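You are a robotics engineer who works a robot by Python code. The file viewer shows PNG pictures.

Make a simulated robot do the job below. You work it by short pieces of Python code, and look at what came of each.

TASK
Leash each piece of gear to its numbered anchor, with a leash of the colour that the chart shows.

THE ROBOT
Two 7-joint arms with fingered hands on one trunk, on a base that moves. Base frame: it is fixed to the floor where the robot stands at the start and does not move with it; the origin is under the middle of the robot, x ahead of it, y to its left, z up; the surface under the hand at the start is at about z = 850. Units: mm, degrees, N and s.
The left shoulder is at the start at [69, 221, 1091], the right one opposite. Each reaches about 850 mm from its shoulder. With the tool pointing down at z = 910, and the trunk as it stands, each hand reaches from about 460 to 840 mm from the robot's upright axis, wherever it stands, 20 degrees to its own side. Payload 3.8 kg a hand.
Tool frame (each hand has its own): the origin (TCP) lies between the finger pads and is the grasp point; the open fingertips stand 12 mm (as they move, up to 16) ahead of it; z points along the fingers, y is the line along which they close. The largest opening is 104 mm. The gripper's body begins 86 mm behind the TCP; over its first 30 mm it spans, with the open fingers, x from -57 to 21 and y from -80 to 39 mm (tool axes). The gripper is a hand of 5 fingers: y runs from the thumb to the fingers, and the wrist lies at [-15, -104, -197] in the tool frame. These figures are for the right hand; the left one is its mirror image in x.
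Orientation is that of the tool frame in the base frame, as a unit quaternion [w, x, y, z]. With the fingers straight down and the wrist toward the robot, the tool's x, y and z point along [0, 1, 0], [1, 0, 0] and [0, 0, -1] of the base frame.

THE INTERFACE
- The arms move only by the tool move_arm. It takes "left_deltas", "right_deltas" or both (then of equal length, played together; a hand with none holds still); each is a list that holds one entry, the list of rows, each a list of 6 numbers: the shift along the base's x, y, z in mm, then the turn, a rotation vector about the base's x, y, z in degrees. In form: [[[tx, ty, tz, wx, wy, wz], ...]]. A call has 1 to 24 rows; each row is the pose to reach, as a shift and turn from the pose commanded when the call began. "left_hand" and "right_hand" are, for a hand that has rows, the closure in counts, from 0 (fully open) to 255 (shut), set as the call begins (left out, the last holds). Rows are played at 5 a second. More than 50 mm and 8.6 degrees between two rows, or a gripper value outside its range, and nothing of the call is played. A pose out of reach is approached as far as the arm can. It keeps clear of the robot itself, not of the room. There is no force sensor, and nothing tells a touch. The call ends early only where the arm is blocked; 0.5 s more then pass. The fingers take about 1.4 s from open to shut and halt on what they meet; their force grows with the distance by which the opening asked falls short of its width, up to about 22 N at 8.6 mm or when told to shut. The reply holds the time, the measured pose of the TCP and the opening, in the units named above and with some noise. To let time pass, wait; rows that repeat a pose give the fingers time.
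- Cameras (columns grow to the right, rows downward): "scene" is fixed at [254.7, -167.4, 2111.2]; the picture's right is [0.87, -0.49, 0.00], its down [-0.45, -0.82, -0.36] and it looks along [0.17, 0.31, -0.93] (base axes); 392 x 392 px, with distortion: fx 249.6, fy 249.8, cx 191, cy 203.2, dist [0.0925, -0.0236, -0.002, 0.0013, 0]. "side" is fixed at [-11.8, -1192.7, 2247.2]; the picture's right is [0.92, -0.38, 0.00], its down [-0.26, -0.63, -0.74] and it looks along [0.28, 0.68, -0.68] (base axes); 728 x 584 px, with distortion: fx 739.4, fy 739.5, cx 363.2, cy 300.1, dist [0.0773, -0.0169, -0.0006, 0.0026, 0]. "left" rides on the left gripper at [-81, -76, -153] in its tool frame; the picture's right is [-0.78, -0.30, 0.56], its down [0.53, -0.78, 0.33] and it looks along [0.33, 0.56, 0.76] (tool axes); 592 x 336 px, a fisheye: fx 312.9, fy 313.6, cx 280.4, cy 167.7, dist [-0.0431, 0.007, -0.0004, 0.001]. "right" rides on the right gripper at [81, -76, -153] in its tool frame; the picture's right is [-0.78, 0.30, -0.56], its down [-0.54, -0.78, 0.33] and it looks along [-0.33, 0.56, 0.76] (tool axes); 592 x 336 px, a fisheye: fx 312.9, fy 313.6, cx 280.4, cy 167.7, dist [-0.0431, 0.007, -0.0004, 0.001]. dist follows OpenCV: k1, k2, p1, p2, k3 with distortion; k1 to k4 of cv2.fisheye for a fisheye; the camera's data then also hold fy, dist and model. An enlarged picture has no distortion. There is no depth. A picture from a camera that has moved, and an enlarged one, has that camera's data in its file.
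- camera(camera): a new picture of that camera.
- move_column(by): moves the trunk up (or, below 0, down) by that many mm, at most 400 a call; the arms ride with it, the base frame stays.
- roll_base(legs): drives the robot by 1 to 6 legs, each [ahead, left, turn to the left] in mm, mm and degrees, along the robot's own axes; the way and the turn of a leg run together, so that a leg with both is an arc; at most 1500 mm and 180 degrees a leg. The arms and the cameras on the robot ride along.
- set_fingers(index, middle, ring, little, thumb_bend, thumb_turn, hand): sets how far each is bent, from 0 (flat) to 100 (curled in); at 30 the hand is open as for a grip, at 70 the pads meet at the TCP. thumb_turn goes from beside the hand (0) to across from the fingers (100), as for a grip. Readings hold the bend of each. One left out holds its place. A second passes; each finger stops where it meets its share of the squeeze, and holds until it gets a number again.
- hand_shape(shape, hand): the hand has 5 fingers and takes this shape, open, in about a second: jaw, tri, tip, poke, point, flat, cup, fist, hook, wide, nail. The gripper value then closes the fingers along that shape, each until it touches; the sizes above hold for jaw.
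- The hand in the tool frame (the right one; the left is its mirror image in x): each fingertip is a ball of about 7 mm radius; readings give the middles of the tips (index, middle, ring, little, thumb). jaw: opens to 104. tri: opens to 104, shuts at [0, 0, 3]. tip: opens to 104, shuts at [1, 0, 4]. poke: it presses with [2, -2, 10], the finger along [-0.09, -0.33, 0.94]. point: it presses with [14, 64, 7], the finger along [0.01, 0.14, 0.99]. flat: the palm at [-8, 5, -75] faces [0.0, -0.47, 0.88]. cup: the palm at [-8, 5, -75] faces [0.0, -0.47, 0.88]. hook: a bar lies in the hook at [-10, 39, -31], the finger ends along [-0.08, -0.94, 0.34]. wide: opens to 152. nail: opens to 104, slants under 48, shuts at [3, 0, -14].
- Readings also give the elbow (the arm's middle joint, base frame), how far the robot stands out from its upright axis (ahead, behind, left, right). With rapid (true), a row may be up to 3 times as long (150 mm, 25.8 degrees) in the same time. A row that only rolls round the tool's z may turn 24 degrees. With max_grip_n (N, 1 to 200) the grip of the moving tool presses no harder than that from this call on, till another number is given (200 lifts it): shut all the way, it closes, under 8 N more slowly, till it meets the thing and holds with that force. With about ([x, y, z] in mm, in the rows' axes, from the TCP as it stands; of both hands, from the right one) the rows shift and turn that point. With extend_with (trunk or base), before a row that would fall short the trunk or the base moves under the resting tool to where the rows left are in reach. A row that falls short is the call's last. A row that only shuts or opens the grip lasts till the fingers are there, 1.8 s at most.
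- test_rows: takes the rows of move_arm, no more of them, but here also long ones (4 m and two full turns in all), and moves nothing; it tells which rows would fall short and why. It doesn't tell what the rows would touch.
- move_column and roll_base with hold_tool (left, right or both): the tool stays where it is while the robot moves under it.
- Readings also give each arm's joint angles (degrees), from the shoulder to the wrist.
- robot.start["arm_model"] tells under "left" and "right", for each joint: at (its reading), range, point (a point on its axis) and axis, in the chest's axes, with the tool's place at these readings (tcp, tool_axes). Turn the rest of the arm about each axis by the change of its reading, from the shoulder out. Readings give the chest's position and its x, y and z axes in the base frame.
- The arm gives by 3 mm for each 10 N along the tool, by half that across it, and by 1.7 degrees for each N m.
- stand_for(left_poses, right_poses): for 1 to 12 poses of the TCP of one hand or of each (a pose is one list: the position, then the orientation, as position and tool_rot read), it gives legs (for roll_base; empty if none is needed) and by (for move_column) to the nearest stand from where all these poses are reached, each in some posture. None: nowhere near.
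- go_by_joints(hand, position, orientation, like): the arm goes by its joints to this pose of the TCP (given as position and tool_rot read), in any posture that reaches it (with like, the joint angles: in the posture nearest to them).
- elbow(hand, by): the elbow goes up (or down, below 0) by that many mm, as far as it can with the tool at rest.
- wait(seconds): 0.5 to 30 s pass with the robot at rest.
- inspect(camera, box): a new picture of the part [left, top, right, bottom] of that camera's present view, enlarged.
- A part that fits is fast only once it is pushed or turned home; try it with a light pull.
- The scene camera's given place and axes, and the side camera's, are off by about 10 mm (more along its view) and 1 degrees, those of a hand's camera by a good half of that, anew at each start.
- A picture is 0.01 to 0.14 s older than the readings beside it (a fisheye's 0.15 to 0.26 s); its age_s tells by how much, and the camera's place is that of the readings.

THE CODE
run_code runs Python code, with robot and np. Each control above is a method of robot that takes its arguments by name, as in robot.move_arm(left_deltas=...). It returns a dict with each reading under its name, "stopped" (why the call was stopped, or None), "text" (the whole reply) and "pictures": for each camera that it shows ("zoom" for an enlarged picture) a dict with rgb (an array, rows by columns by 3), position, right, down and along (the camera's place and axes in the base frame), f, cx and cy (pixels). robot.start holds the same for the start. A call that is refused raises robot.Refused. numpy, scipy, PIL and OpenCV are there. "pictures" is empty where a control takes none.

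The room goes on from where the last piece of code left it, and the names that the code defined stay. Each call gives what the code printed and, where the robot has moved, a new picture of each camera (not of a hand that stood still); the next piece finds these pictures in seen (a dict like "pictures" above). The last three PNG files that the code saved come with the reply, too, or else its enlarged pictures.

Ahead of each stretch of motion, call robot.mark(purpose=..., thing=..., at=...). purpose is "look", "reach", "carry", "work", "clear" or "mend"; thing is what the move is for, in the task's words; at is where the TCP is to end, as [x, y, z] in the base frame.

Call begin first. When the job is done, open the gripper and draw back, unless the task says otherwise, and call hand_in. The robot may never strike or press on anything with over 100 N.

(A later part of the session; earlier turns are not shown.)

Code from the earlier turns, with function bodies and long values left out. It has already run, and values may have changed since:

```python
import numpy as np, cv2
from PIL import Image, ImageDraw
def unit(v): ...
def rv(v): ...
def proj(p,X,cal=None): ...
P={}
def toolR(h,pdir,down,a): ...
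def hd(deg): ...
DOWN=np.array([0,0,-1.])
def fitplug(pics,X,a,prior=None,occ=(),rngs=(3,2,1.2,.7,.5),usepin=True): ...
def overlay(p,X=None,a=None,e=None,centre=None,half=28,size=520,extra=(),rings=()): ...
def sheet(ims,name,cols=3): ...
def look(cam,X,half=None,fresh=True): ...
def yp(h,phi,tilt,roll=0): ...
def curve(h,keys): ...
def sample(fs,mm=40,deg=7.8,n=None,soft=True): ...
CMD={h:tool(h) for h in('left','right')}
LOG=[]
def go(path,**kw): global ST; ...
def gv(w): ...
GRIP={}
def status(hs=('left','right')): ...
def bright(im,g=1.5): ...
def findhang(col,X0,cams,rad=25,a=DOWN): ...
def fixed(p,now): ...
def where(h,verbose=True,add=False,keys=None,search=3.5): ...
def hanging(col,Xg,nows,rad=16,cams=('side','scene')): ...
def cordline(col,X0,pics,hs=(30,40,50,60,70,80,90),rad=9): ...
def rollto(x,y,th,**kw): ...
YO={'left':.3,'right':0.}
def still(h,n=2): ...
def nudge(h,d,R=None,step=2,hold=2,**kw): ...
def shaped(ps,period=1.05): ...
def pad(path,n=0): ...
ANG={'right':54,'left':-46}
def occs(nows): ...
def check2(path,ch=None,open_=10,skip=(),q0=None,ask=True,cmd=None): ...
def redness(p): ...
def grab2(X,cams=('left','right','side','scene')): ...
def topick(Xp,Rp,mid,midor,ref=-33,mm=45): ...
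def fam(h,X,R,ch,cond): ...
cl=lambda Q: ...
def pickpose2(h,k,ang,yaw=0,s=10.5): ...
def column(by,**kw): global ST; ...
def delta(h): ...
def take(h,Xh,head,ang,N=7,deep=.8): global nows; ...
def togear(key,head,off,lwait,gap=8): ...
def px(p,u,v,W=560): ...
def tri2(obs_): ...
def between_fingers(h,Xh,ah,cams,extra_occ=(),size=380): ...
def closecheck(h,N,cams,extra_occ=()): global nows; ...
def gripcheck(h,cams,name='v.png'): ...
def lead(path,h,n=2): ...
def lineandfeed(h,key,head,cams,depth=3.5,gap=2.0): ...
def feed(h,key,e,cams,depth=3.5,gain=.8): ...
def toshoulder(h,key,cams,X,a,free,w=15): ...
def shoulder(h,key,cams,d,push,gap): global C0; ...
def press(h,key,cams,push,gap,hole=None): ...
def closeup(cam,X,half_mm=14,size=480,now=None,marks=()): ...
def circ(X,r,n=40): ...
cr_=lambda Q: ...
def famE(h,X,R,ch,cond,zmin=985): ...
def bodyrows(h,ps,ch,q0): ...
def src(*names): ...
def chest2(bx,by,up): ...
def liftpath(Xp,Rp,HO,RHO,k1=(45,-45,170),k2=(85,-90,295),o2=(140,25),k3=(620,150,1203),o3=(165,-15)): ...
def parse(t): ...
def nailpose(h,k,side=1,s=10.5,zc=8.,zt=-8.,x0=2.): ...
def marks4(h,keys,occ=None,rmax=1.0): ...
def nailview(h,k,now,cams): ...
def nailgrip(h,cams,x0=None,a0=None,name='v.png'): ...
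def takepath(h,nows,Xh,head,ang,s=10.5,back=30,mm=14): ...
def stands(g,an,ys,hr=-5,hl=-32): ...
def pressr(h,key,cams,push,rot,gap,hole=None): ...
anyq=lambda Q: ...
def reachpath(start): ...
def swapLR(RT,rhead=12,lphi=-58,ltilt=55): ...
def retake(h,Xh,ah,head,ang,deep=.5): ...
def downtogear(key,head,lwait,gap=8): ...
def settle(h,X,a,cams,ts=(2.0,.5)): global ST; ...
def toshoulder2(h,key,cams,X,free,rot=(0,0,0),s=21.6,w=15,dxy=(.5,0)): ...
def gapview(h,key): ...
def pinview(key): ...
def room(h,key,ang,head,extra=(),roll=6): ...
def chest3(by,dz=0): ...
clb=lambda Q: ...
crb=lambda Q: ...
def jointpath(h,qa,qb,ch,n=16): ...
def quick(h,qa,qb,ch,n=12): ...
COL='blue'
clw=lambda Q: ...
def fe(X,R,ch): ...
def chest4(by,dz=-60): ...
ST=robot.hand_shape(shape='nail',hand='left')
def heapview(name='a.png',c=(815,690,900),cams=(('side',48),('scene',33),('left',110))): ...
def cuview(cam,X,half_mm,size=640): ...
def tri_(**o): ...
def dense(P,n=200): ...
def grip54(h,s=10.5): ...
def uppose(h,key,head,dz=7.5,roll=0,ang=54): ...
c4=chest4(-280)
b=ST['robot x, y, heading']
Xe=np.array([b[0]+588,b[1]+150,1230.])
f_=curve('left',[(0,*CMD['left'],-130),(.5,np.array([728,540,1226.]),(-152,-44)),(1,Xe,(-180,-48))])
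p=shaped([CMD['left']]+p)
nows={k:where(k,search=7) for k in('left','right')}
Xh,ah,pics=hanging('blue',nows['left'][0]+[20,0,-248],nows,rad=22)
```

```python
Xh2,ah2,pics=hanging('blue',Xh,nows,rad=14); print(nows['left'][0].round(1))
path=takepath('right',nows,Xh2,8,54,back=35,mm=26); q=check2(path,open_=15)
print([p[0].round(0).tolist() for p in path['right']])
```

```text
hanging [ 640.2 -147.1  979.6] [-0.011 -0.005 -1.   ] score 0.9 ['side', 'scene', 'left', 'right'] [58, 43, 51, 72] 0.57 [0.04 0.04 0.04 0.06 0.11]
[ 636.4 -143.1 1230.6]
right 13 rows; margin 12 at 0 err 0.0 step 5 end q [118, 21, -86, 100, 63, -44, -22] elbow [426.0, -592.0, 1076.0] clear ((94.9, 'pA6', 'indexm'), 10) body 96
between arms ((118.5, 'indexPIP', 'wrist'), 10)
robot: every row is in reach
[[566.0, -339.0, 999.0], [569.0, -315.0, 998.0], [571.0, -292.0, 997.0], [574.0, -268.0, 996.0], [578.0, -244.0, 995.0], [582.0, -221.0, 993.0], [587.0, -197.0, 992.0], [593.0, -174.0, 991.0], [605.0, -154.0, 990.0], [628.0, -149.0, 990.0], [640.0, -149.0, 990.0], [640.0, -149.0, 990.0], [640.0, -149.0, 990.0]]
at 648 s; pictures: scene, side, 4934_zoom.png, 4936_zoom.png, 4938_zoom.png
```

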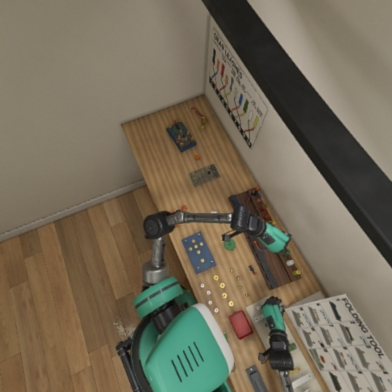

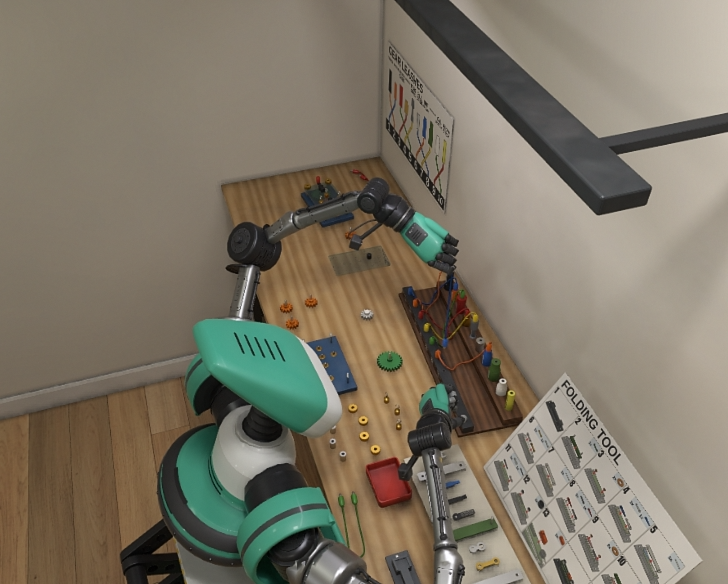

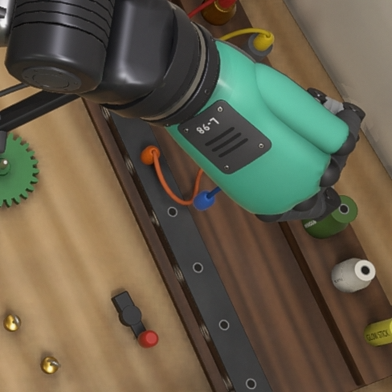

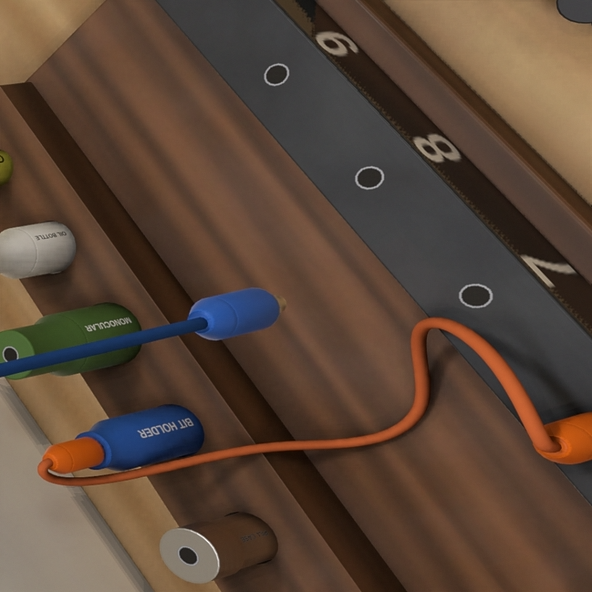

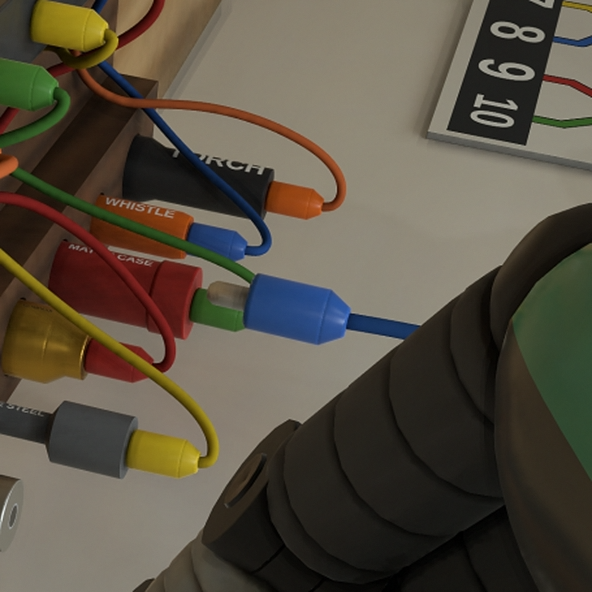

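```python
robot.mark(purpose='reach',thing='lower plug of the blue leash',at=[640,-149,990])
Xc,Rc=path['right'][-1]
p=sample({'right':curve('right',[(0,*CMD['right'],None),(.7,Xc+[-58,-40,2],Rc),(1,Xc-hd(8)*24,Rc)])},mm=26)
go(pad(p,1),right_hand=gv(27))
nows={k:where(k,search=5,verbose=False) for k in('left','right')}
Xh3,ah3,pics=hanging('blue',Xh2,nows,rad=18); print(nows['left'][0].round(1),nows['right'][0].round(1))
sheet([bright(overlay(p,Xh3,ah3,half=40,size=420)) for p in pics],'v.png',4)
```

```text
hanging [ 640.3 -144.5  979.3] [ 0.002  0.008 -1.   ] score 0.92 ['side', 'scene', 'left', 'right'] [57, 32, 12, 76] 0.54 [0.07 0.05 0.04 0.08 0.13]
[ 636.3 -143.5 1230.9] [ 612.5 -155.2  993.8]
at 650 s; pictures: scene, right, side, v.png
```

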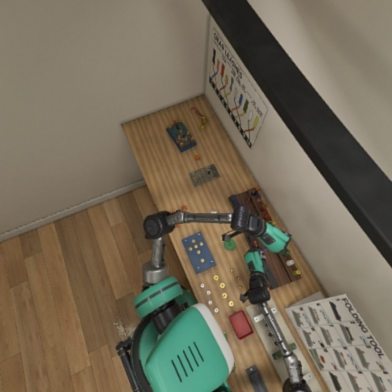

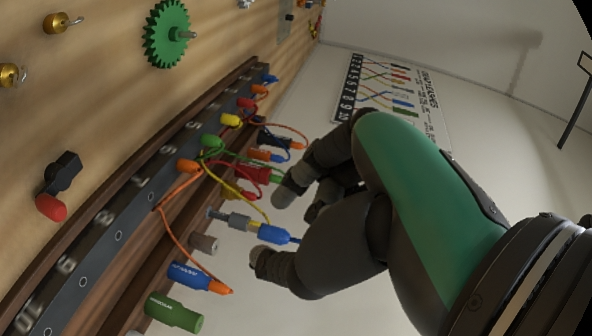

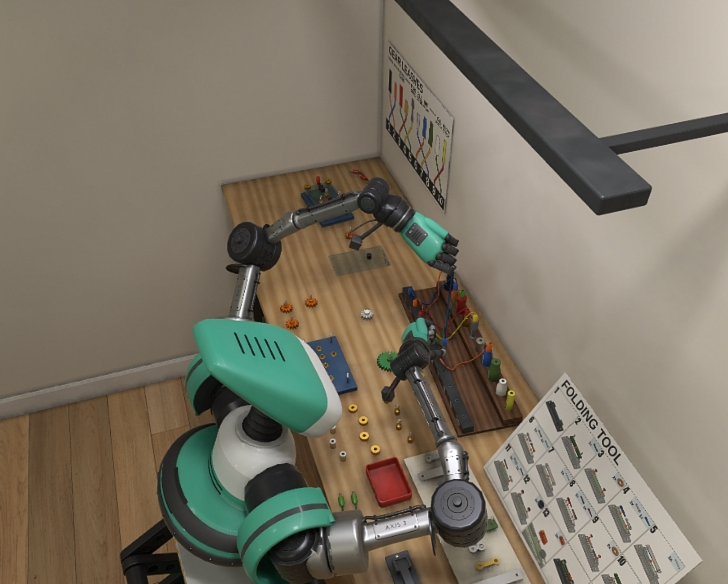

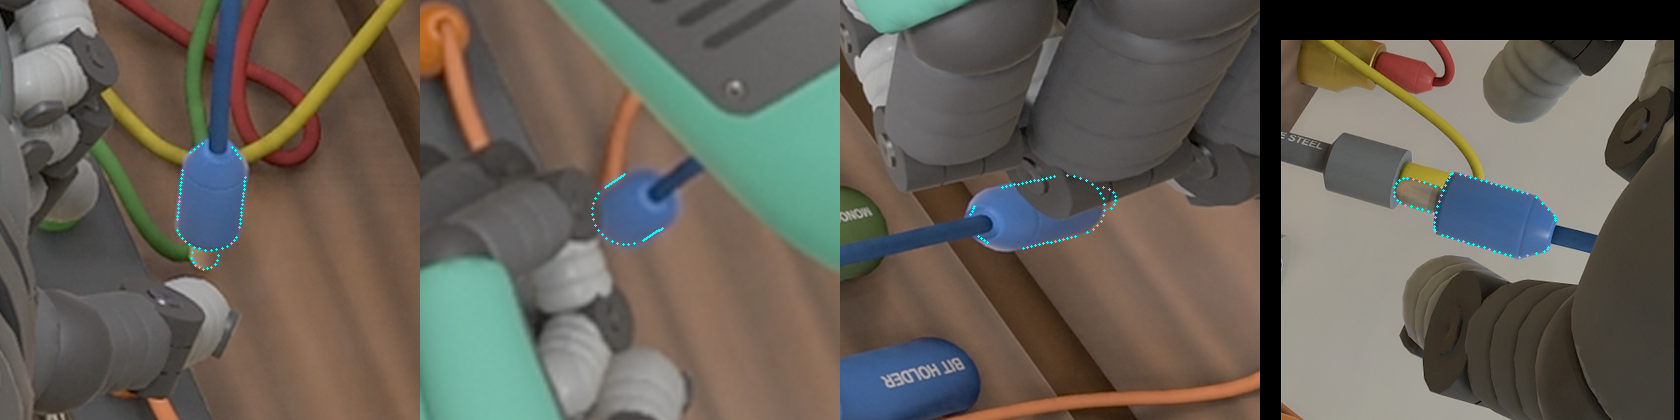

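```python
Xm=Xh3+[0,-.7,0]
retake('right',Xm,DOWN,8,54,deep=.4)
nows={k:where(k,search=4,verbose=False) for k in('left','right')}
X,a,d,s=between_fingers('right',Xm,ah3,['side','scene','right'])
```

```text
[ 640.2 -144.1  979.5] [ 0.014  0.024 -1.   ] [18, 0, 75] 0.56 s 8.9 delta -3.6 side -1.2 base [-3.4 -1.6 -0.1] angle 53.1 1.2
at 653 s; pictures: scene, right, side, v.png
```

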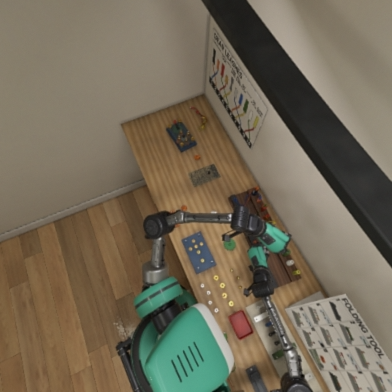

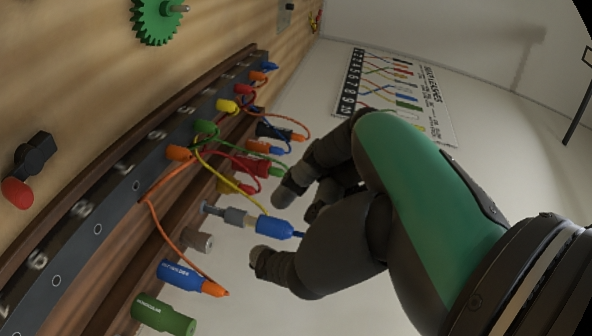

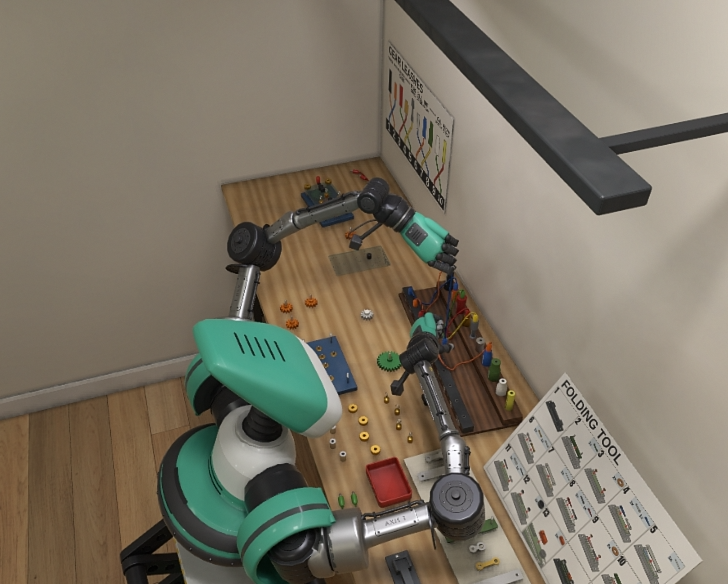

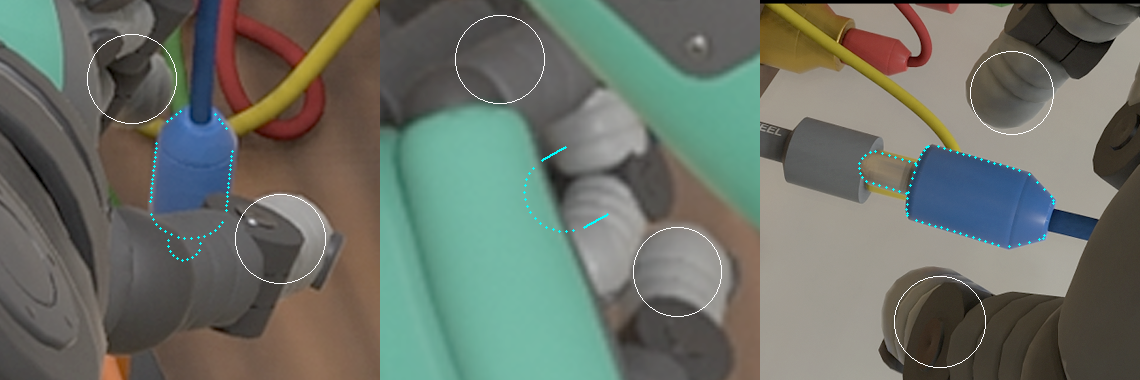

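```python
nudge('right',np.array([-2.8,-2.6,1.4]),hold=2)
nows={k:where(k,search=4,verbose=False) for k in('left','right')}
X,a,d,s=between_fingers('right',X,a,['side','scene','right'])
```

```text
[ 640.1 -144.2  979.5] [ 0.011  0.024 -1.   ] [20, 0, 76] 0.59 s 9.7 delta -1.0 side 0.1 base [-1. -0. -0.] angle 53.3 1.2
at 654 s; pictures: scene, side, v.png
```

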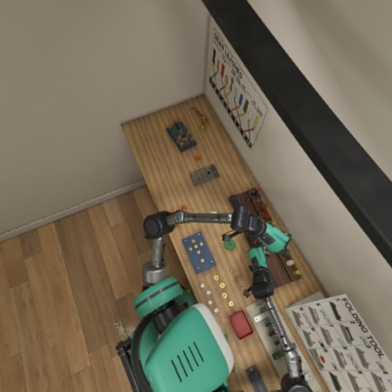

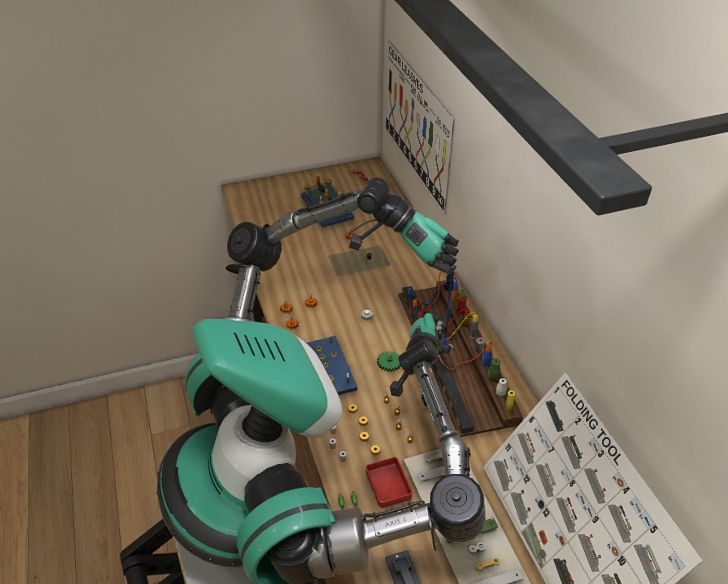

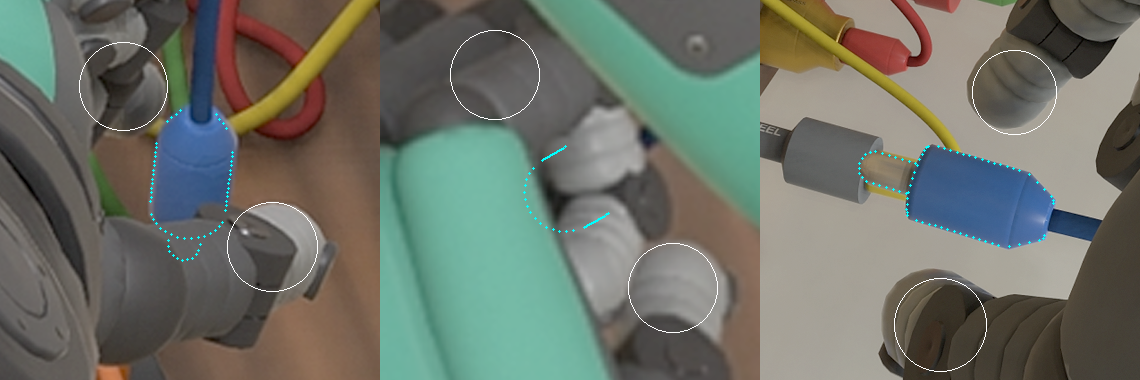

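```python
X,a=closecheck('right',6,['side','right'])
print(ST['left_grip_width'],ST['left_fingertips'][::4])
```

```text
right tips [[0.2, 12.1, 3.4], [-0.1, -10.2, 3.5]] apart 22.3 w 8.0
right plug: face [8.65 1.5  8.16] s 9.7 axis at [0.8 2.  2.5] angle 53.9 skew -2.7 | n [21, 62] rms 0.72 sd [0.11 0.08 0.04] bias [-0.03  0.05]
delta -1.1
6.5 [[-3.6, 8.7, -13.3], [-2.9, -13.2, -14.8]]
at 655 s; pictures: scene, right, side, v.png
```

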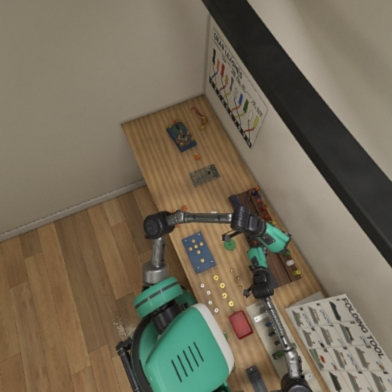

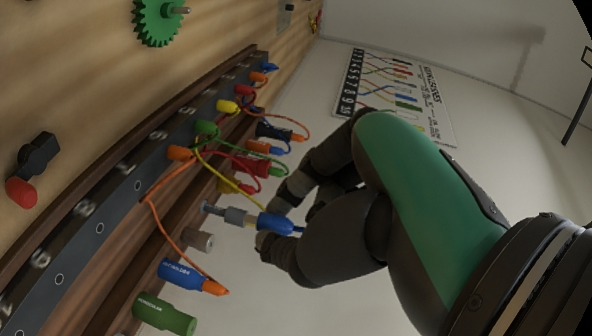

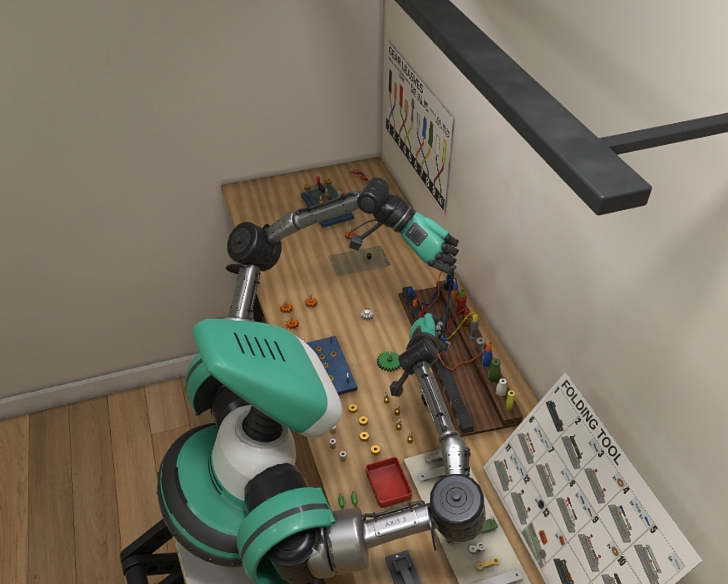

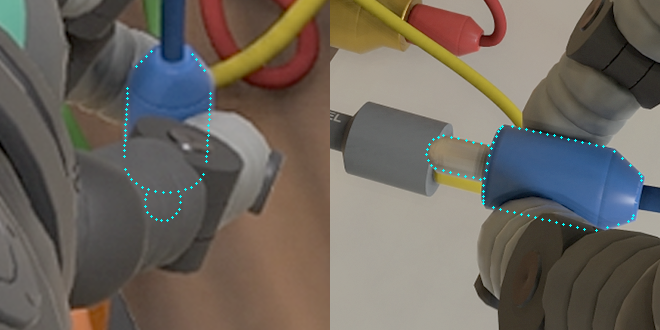

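```python
code='''
def swapLR2(RT,rhead=12,lphi=-168,ltilt=-58):
    """the right hand rises to RT with its plug upright; the left (mirrored, index side down) brings its nail-held plug under it"""
    offr=nows['right'][0]-CMD['right'][0]; offl=nows['left'][0]-CMD['left'][0]
    Rt=toolR('right',DOWN,hd(rhead),54); want=RT+offr+Rt@[0,1,3.3]+9*hd(rhead+15)+[0,0,-226]
    Rb=yp('left',lphi,ltilt); xg,ag=GRIP['left']; Xb=want-Rb@(xg-21*ag)-offl
    R0=CMD['right'][0]; L0=CMD['left'][0]; m=(R0+L0)/2
    fl=curve('left',[(0,*CMD['left'],-180),(.25,m+[45,62,72],(-180,-50)),(.5,m+[78,85,0],(-180,-52)),(.78,np.r_[Xb[:2]+[48,50],Xb[2]+35],(-175,-56)),(1,Xb,Rb)])
    fr=curve('right',[(0,*CMD['right'],188),(.2,R0+[-3,-10,8],(188,-54)),(.5,m+[-12,-48,-5],(190,-54)),(.8,RT+[-8,-25,-30],(191,-54)),(1,RT,Rt)])
    path=pad(sample({'left':fl,'right':fr},mm=30),2); check2(path,open_=0)
    print([round(np.linalg.norm(a[0]-b[0])) for a,b in zip(path['left'],path['right'])]); return path,want
'''
open('lib30.py','w').write(code); exec(code)
path,want=swapLR2(np.array([635.,-150,1218])); print(want.round(1),path['left'][-1][0].round(1))
for (a_,_),(b_,_) in zip(path['left'],path['right']): print(a_.round(0),b_.round(0))
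```

```text
left 16 rows; margin 15 at 0 err 0.0 step 19 end q [-33, 115, 60, 125, 61, -33, -17] elbow [263.0, 176.0, 1103.0] clear ((74.7, 'post3', 'cam'), 13) body 155
right 16 rows; margin 32 at 14 err 0.0 step 5 end q [136, 9, -70, 70, 94, -61, -49] elbow [400.0, -538.0, 1169.0] clear ((95.3, 'pA6', 'indexm'), 0) body 84
between arms ((69.3, 'indexMCP', 'ringPIP'), 6)
robot: every row is in reach
[235, 223, 210, 189, 171, 162, 161, 161, 170, 187, 210, 226, 238, 243, 243, 243]
[ 644.4 -143.   991.7] [ 653.2 -144.2  976.1]
[ 647. -136. 1224.] [ 639. -148.  990.]
[ 662. -113. 1211.] [ 638. -151.  992.]
[ 676.  -94. 1194.] [ 637. -156.  997.]
[ 690.  -80. 1173.] [ 634. -167. 1016.]
[ 702.  -72. 1155.] [ 632. -179. 1043.]
[ 712.  -66. 1137.] [ 629. -188. 1070.]
[ 718.  -62. 1115.] [ 628. -195. 1099.]
[ 717.  -65. 1086.] [ 628. -193. 1126.]
[ 713.  -72. 1058.] [ 627. -189. 1147.]
[ 708.  -83. 1031.] [ 627. -183. 1167.]
[ 699.  -97. 1007.] [ 627. -175. 1188.]
[ 683. -115.  990.] [ 629. -166. 1203.]
[ 664. -134.  979.] [ 633. -155. 1214.]
[ 653. -144.  976.] [ 635. -150. 1218.]
[ 653. -144.  976.] [ 635. -150. 1218.]
[ 653. -144.  976.] [ 635. -150. 1218.]
at 655 s; pictures: scene, side
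```

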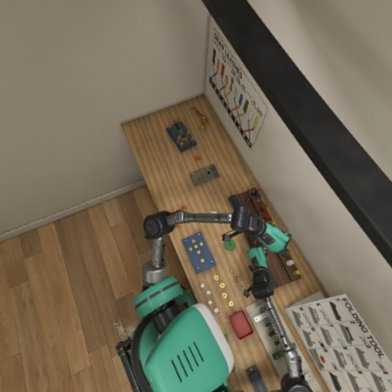

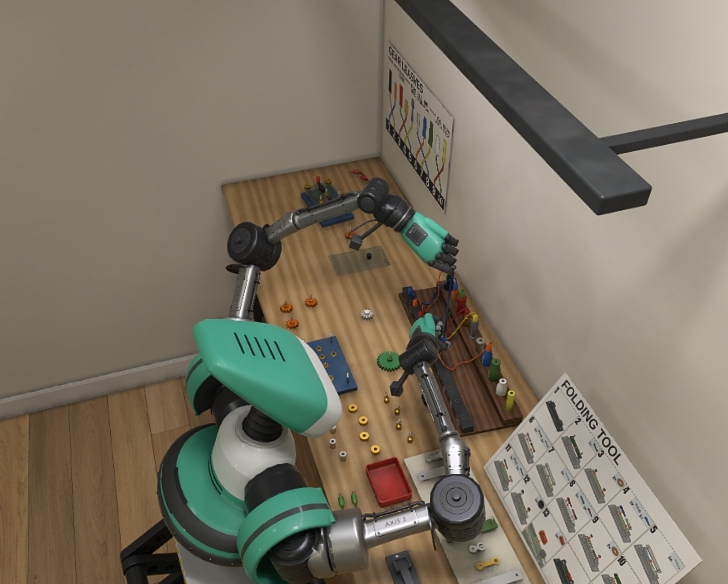

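```python
robot.mark(purpose='carry',thing='blue leash',at=[653,-144,976])
go(path); status()
nows={k:where(k,search=7) for k in('left','right')}
X,a=nailgrip('left',['side','scene','left','right'])
print('cone tip',(X-21*a).round(1),'want',want.round(1),'right',nows['right'][0].round(1))
p=look('side',np.array([645,-145,1100.]),half=90); bright(Image.fromarray(p['rgb'])).save('a.png')
```

```text
left cmd [ 653.2 -144.2  976.1] read off [-4.7  0.9  1. ] [-0.3 -0.   0.1] cam off [-6.1  5.1  0.3] [-0.3 -0.1  0.1] w 6.5 q [-32, 114, 59, 126, 62, -33, -17] elbow [260, 178, 1100]
right cmd [ 635. -150. 1218.] read off [-3.  -0.4  1.6] [-0.7 -0.2 -0.7] cam off [-2.6 -0.1  2.2] [-0.8  0.  -0.5] w 7.0 q [137, 9, -70, 70, 94, -62, -48] elbow [398, -537, 1172]
left located: off command [-5.4  5.3 -0.2] [-0.34 -0.18  0.03] | camera place moved by [ 0.72  0.22 -0.48 -0.07 -0.05 -0.05] | marks 8 [0.05 0.01 0.1  0.08 0.1  0.05 0.08 0.17]
right located: off command [-2.9  0.5  1.9] [-0.63 -0.04 -0.53] | camera place moved by [-0.33  0.54 -0.31  0.14 -0.08 -0.01] | marks 2 [0.09 0.01]
nail grip: s 7.7 axis off the tips [-0.2  2.3  2.4] dir [-1.   -0.06 -0.01] [26, 0, 45, 0] 0.74 apart 21.9
cone tip [ 642.8 -140.8  990.7] want [ 644.4 -143.   991.7] right [ 632.1 -149.5 1219.9]
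at 659 s; pictures: scene, right, left, side, v.png, a.png
```

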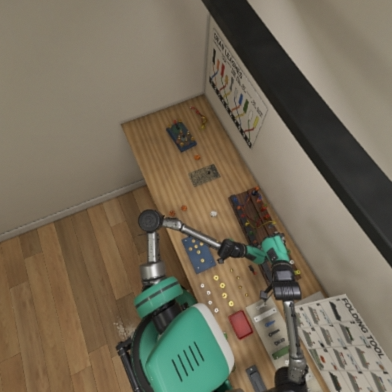

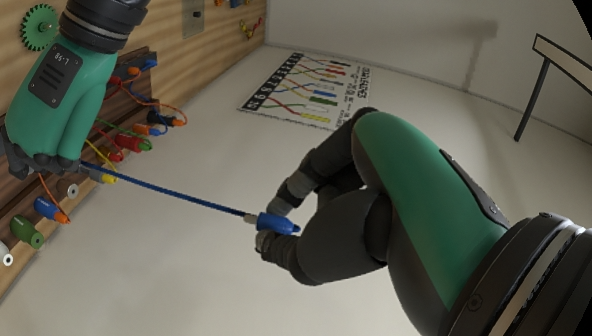

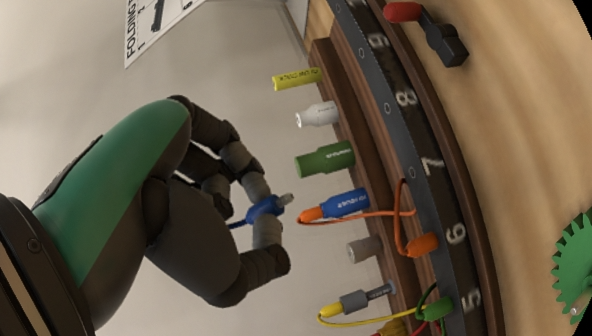

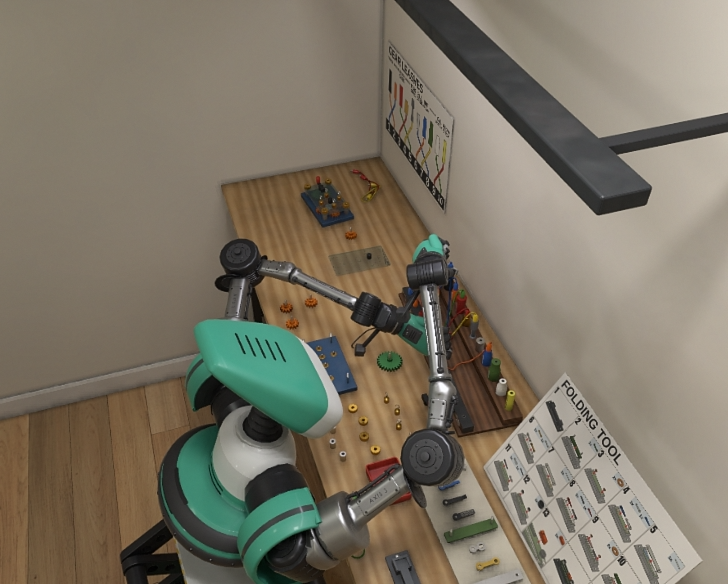

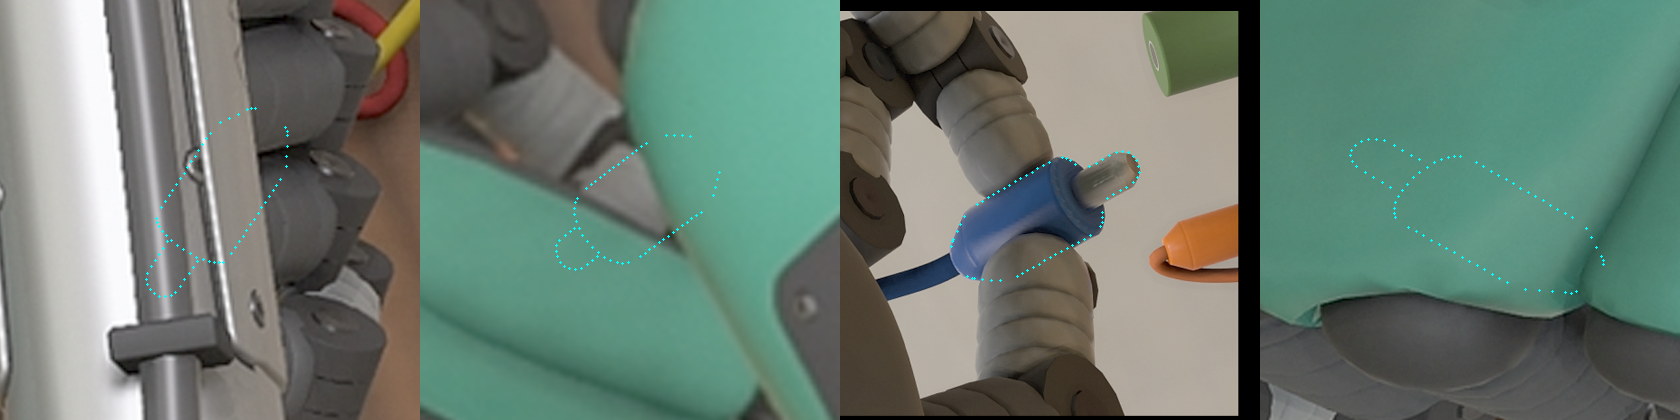

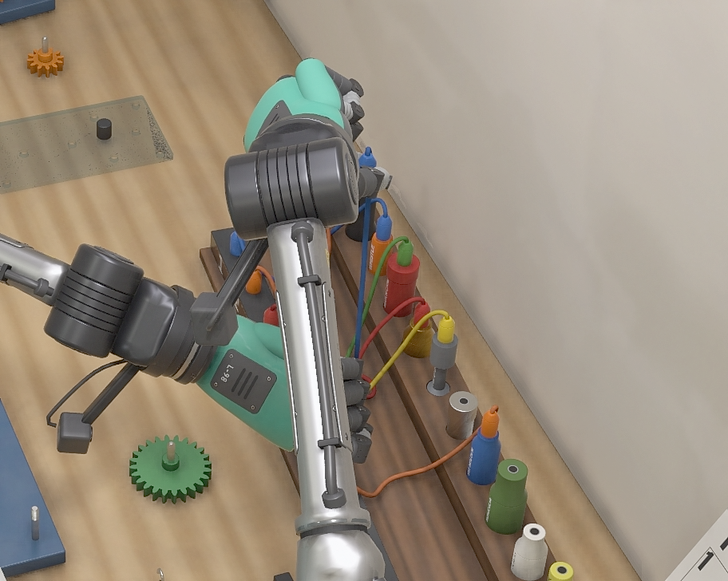

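```python
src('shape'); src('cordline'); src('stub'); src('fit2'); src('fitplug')
robot.mark(purpose='reach',thing='other plug of the blue leash, upright',at=[646,-146,982])
ST=robot.hand_shape(shape='tip',hand='left'); LOG.append(ST['text']); ANG['left']=54
print(ST['right_grip_width'],ST['left_grip_width'])
nows['left']=where('left',search=4)
p=look('left',np.array([643,-143,980.])); bright(Image.fromarray(p['rgb'])).save('a.png')
```

```text
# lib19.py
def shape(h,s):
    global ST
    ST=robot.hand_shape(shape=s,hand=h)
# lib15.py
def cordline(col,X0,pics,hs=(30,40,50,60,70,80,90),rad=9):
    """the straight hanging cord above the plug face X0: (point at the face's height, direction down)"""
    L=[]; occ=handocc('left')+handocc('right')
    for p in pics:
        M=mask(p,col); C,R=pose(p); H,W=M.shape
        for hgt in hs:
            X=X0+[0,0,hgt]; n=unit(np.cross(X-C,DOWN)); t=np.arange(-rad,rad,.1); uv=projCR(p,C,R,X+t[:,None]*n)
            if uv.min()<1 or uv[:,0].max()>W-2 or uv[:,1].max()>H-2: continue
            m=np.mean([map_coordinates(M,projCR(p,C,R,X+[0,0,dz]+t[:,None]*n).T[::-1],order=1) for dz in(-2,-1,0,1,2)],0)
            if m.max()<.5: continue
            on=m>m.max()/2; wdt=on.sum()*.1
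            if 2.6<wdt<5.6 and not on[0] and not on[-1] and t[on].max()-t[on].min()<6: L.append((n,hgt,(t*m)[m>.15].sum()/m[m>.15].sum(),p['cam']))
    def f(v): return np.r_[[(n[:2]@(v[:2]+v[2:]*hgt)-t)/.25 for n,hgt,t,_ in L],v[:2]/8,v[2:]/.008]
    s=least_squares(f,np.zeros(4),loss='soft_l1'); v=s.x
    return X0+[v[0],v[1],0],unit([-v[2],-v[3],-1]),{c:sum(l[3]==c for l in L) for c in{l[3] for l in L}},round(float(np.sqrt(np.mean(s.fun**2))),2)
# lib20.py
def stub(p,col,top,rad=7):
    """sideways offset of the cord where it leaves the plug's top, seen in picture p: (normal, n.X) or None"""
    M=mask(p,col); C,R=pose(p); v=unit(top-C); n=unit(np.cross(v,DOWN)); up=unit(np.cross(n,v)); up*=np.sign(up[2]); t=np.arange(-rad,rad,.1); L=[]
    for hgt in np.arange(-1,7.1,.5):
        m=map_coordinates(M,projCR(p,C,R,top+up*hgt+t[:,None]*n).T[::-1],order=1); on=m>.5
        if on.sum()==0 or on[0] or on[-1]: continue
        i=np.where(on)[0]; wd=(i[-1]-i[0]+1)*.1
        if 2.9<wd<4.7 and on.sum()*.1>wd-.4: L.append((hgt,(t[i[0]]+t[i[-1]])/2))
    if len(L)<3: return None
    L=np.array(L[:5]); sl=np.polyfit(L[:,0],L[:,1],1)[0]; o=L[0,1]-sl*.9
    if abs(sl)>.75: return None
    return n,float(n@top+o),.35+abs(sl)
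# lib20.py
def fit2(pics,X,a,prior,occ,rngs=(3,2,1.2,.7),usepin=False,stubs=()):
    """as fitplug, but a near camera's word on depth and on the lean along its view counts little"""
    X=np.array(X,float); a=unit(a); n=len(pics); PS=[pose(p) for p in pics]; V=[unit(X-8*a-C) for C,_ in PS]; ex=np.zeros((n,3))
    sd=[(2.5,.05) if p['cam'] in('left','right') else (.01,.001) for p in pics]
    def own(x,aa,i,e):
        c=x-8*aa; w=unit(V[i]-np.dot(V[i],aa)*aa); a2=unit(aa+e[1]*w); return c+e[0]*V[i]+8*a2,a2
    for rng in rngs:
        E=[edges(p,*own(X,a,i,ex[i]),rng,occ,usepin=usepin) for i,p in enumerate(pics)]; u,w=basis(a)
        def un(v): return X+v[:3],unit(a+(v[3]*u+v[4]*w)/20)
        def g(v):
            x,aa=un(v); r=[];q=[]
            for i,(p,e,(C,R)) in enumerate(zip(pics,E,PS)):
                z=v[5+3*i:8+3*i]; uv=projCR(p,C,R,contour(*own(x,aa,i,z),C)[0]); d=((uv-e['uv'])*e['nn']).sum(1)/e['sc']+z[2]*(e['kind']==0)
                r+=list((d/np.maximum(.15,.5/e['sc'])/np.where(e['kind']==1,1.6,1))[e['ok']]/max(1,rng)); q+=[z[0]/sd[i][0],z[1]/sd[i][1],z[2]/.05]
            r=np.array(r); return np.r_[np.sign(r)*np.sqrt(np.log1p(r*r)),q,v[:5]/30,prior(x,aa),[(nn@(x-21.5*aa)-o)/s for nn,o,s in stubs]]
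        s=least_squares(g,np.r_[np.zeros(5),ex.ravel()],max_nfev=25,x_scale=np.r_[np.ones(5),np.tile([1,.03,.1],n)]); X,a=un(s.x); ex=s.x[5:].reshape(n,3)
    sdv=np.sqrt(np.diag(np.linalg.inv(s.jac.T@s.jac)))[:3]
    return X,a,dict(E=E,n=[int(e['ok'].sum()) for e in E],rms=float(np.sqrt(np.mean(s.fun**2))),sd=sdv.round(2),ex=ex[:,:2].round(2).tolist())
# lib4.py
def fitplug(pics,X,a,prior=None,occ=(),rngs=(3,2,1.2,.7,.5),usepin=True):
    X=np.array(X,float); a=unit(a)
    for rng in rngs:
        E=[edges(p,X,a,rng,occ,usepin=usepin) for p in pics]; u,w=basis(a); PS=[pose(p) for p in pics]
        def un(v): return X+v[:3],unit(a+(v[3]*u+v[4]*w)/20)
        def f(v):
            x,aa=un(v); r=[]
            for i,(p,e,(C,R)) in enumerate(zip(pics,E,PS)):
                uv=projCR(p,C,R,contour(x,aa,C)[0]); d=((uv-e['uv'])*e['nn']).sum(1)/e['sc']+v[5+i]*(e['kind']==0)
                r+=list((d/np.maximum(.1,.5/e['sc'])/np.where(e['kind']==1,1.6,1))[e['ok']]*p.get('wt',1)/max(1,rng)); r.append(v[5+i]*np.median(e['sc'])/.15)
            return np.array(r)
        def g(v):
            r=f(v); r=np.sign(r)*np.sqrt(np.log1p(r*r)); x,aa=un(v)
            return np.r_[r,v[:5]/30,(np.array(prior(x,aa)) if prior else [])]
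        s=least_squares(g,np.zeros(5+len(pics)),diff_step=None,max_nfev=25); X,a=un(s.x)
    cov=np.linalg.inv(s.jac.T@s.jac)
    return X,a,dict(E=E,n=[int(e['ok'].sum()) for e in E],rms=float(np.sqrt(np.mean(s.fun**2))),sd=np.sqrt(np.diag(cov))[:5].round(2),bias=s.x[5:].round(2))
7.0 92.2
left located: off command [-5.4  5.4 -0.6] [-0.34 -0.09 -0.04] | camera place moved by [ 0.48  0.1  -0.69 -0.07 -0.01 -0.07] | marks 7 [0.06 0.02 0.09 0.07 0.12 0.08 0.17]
at 662 s; pictures: scene, left, side, a.png
```

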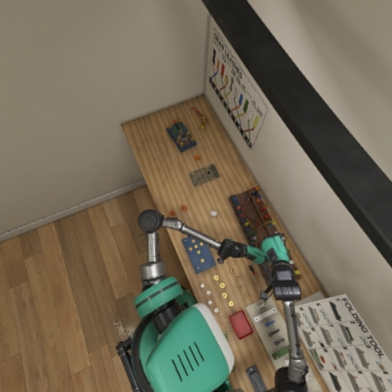

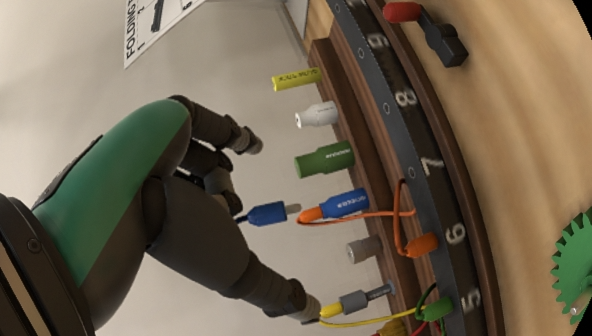

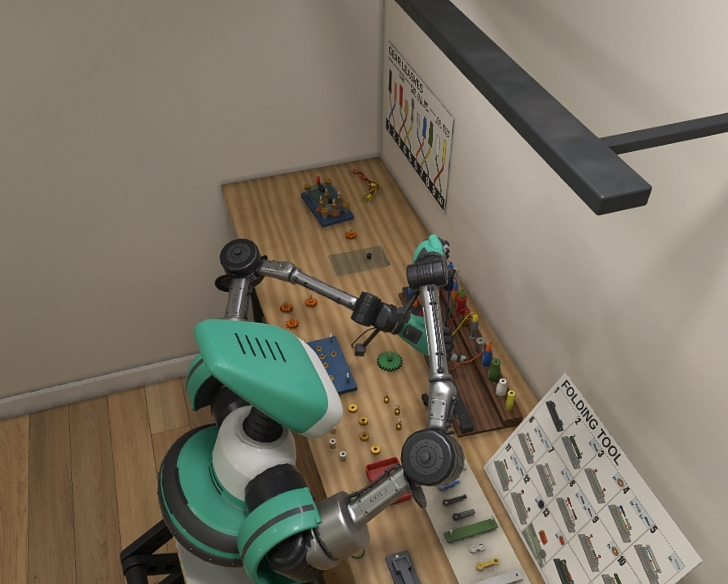

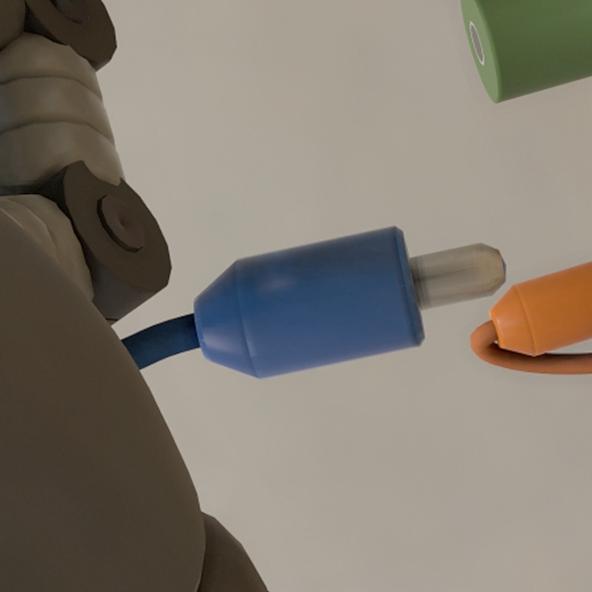

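```python
code='''
def hang1(h,Xg,cams=('side','right'),hs=(70,85,100,115,130,150,170),rad=10,name='v.png'):
    """a hanging plug that only the camera of hand h sees, with the cord's line from other cameras"""
    Xc,pics,sc=findhang(COL,Xg,[h],rad=rad); p=fixed(pics[0],nows[h]); Xc=np.r_[Xc]
    X,a,info=fitplug([p],Xc,DOWN,prior=lambda x,aa:list((x-Xg)/6)+list(aa[:2]/.15),occ=occs(nows)); print('own camera',X.round(1),a.round(3),info['n'],round(info['rms'],2),info['sd'][:3],info['bias'])
    cp=[]
    for c in cams:
        q=look(c,X+[0,0,np.mean(hs)],half=dict(side=48,scene=33,left=70,right=70)[c])
        if q is not None: cp.append(fixed(q,nows[c]) if c in nows else q)
    Y,b,n,r=cordline(COL,X,cp,hs=hs); print('cord',Y.round(1),b.round(3),n,r)
    ims=[bright(overlay(p,X,a,half=30,size=460))]
    for q in cp:
        im=bright(Image.fromarray(q['rgb'])); d=ImageDraw.Draw(im)
        for u,v in proj(q,np.array([Y-b*t for t in range(0,230,10)])): d.ellipse([u-1,v-1,u+1,v+1],fill='red')
        ims.append(im.resize((int(460*im.width/im.height),460)))
    sheet(ims,name,3); return X,a,Y,b
'''
open('lib31.py','w').write(code); exec(code)
X,a,Y,b=hang1('left',np.array([643,-143,969.]))
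T,R=nows['left']; print('pinch',(T+R@[0,0,3.3]).round(1),'tips',(T+np.array(ST['left_fingertips'])@R.T).round(0))
```

```text
own camera [ 640.6 -139.7  968.8] [ 0.048  0.076 -0.996] [76] 0.56 [0.84 0.22 0.08] [-0.14]
cord [ 641.3 -140.4  968.8] [ 0.002  0.003 -1.   ] {'right': 7, 'side': 7} 0.35
pinch [ 650.5 -138.3  973.7] tips [[ 662. -193.  974.]
 [ 612. -142. 1009.]
 [ 610. -140. 1028.]
 [ 613. -138. 1039.]
 [ 637.  -82.  973.]]
at 663 s; pictures: v.png
```

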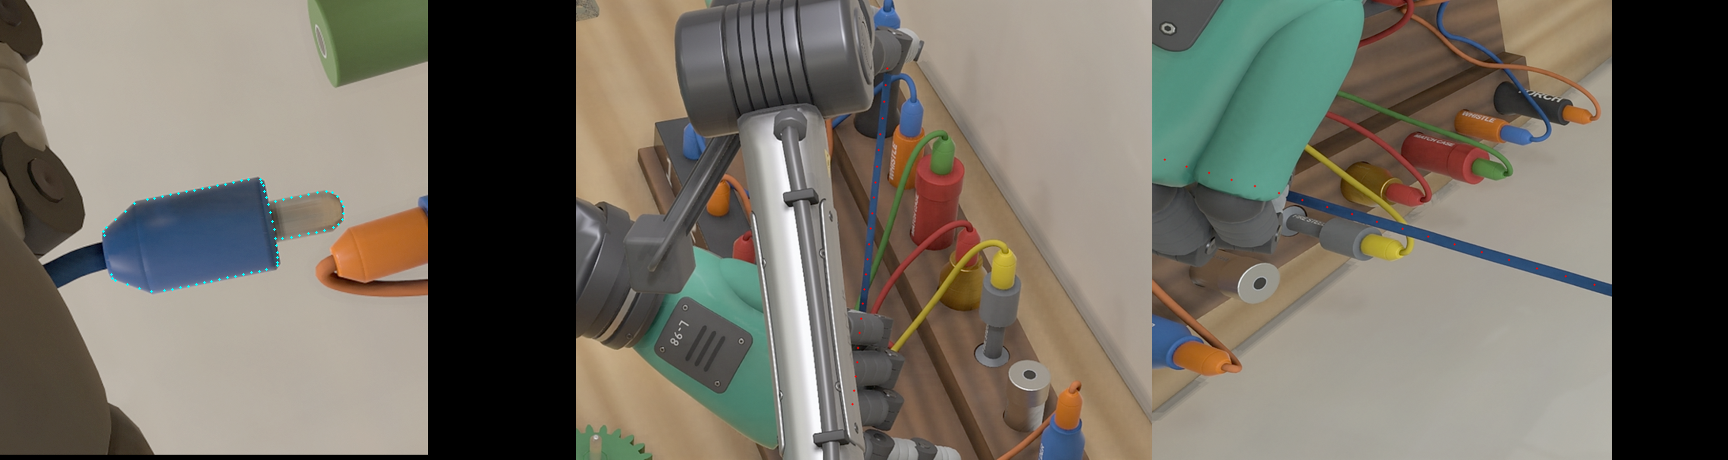

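```python
Xg=np.array([641.3,-139.8,968.8]); ag=unit([.04,.07,-1])
retake('left',Xg,ag,12,54,deep=-.3)
nows['left']=where('left',search=4)
code='''
def between1(h,Xg,**kw):
    X,a,Y,b=hang1(h,Xg,**kw); T,R=nows[h]; sg=1 if h=='right' else -1; C=T+R@np.array([81*sg,-76,-153.]); v=unit(X-C)
    m=X-10.5*a; e=(Y-b*10.5-m)*[1,1,0]; vh=unit(v*[1,1,0]); X=X+v*(e@vh)*.6
    x=(X-T)@R; aa=a@R; s=np.dot(x-[0,0,3.3],aa); c=x-s*aa-[0,0,3.3]; f=unit(np.array([0,0,1.])-aa[2]*aa); GRIP[h]=(np.array([0,YO[h],3.3])+s*aa,aa)
    print('cord-plug',e.round(1),'|',X.round(1),'s',s.round(1),'delta',round(c@f,1),'side',round(c[1],1),'base',(R@c).round(1),'angle',np.degrees(np.arctan2(sg*aa[0],aa[2])).round(1),np.degrees(np.arcsin(aa[1])).round(1)); return X,a,R@c,s
'''
open('lib32.py','w').write(code); exec(code)
X,a,d,s=between1('left',Xg,rad=5); print(ST['left_fingertips'][::4])
```

```text
left located: off command [-5.2  4.1 -1.2] [-0.33 -0.07 -0.11] | camera place moved by [-0.71 -0.38 -1.29 -0.05 -0.02 -0.17] | marks 6 [0.13 0.04 0.1  0.06 0.08 0.17]
own camera [ 639.5 -139.8  969. ] [ 0.043  0.079 -0.996] [76] 0.54 [0.85 0.2  0.15] [-0.16]
cord [ 641.4 -140.5  969. ] [ 0.003  0.003 -1.   ] {'right': 7, 'side': 7} 0.39
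cord-plug [2.4 0.2 0. ] | [ 640.8 -140.1  968.7] s 9.9 delta -0.1 side 0.3 base [-0.1 -0.3 -0. ] angle 50.6 -3.9
[[-1.3, 18.6, 3.6], [0.1, -21.7, 2.6]]
at 665 s; pictures: scene, left, side, v.png
```

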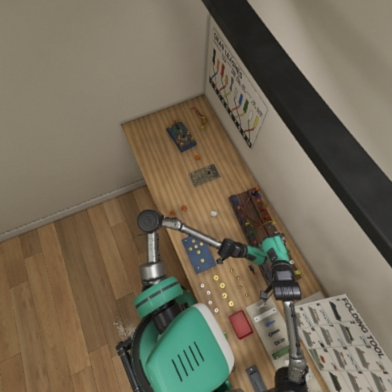

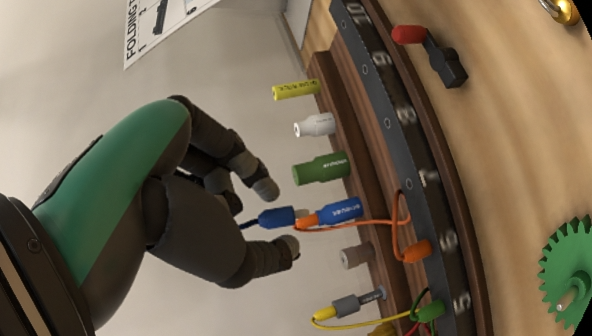

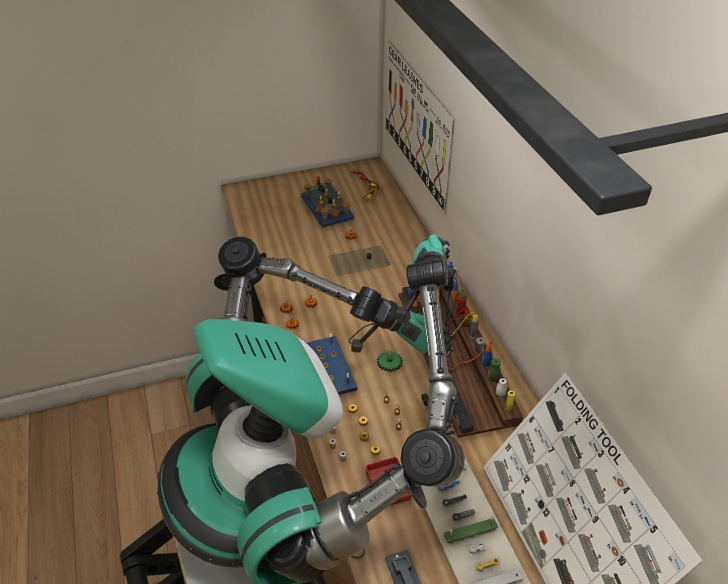

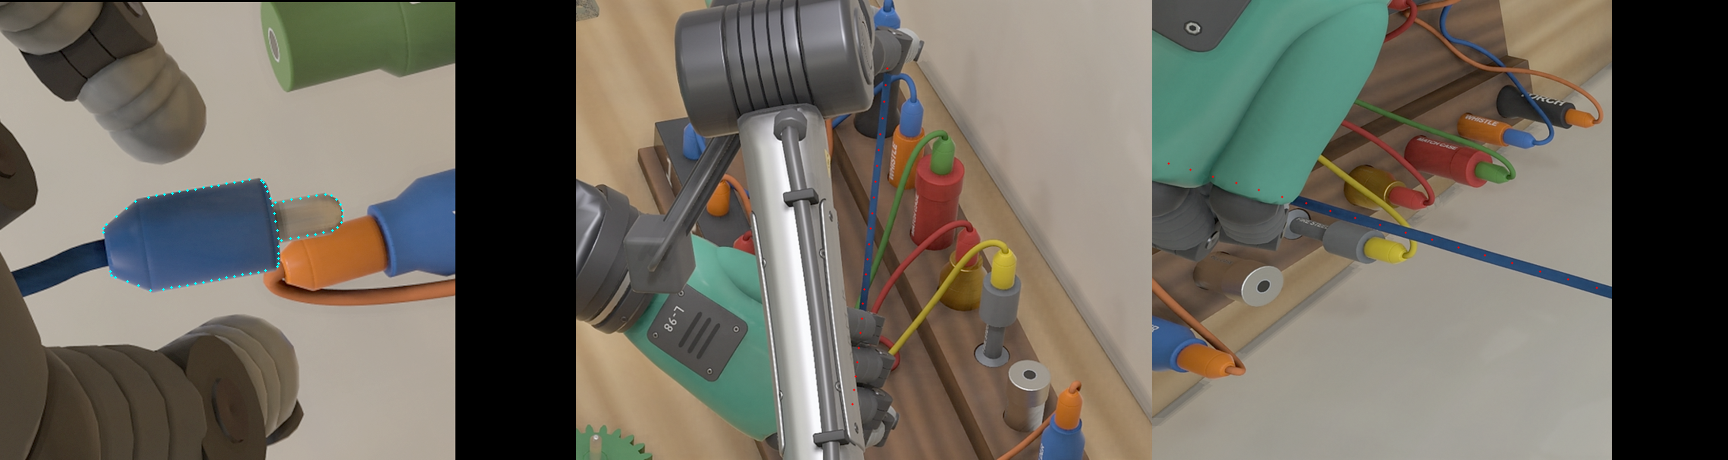

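```python
go({'left':still('left',1)},left_hand=255,max_grip_n=6)
nows['left']=where('left',search=4,verbose=False)
X,a=gripcheck('left',['left']); print(a.round(3),ST['right_grip_width'])
```

```text
left tips [[-0.8, 11.0, 4.1], [-1.6, -11.2, 2.6]] apart 22.2 w 8.0
left plug: face [-7.98  1.02  9.19] s 8.8 axis at [-0.9  1.9  4. ] angle 53.7 skew -5.4 | n [60] rms 0.8 sd [0.61 0.16 0.12] bias [-0.]
delta 0.2
[-0.015  0.094 -0.995] 6.9
at 667 s; pictures: scene, left, side, v.png
```

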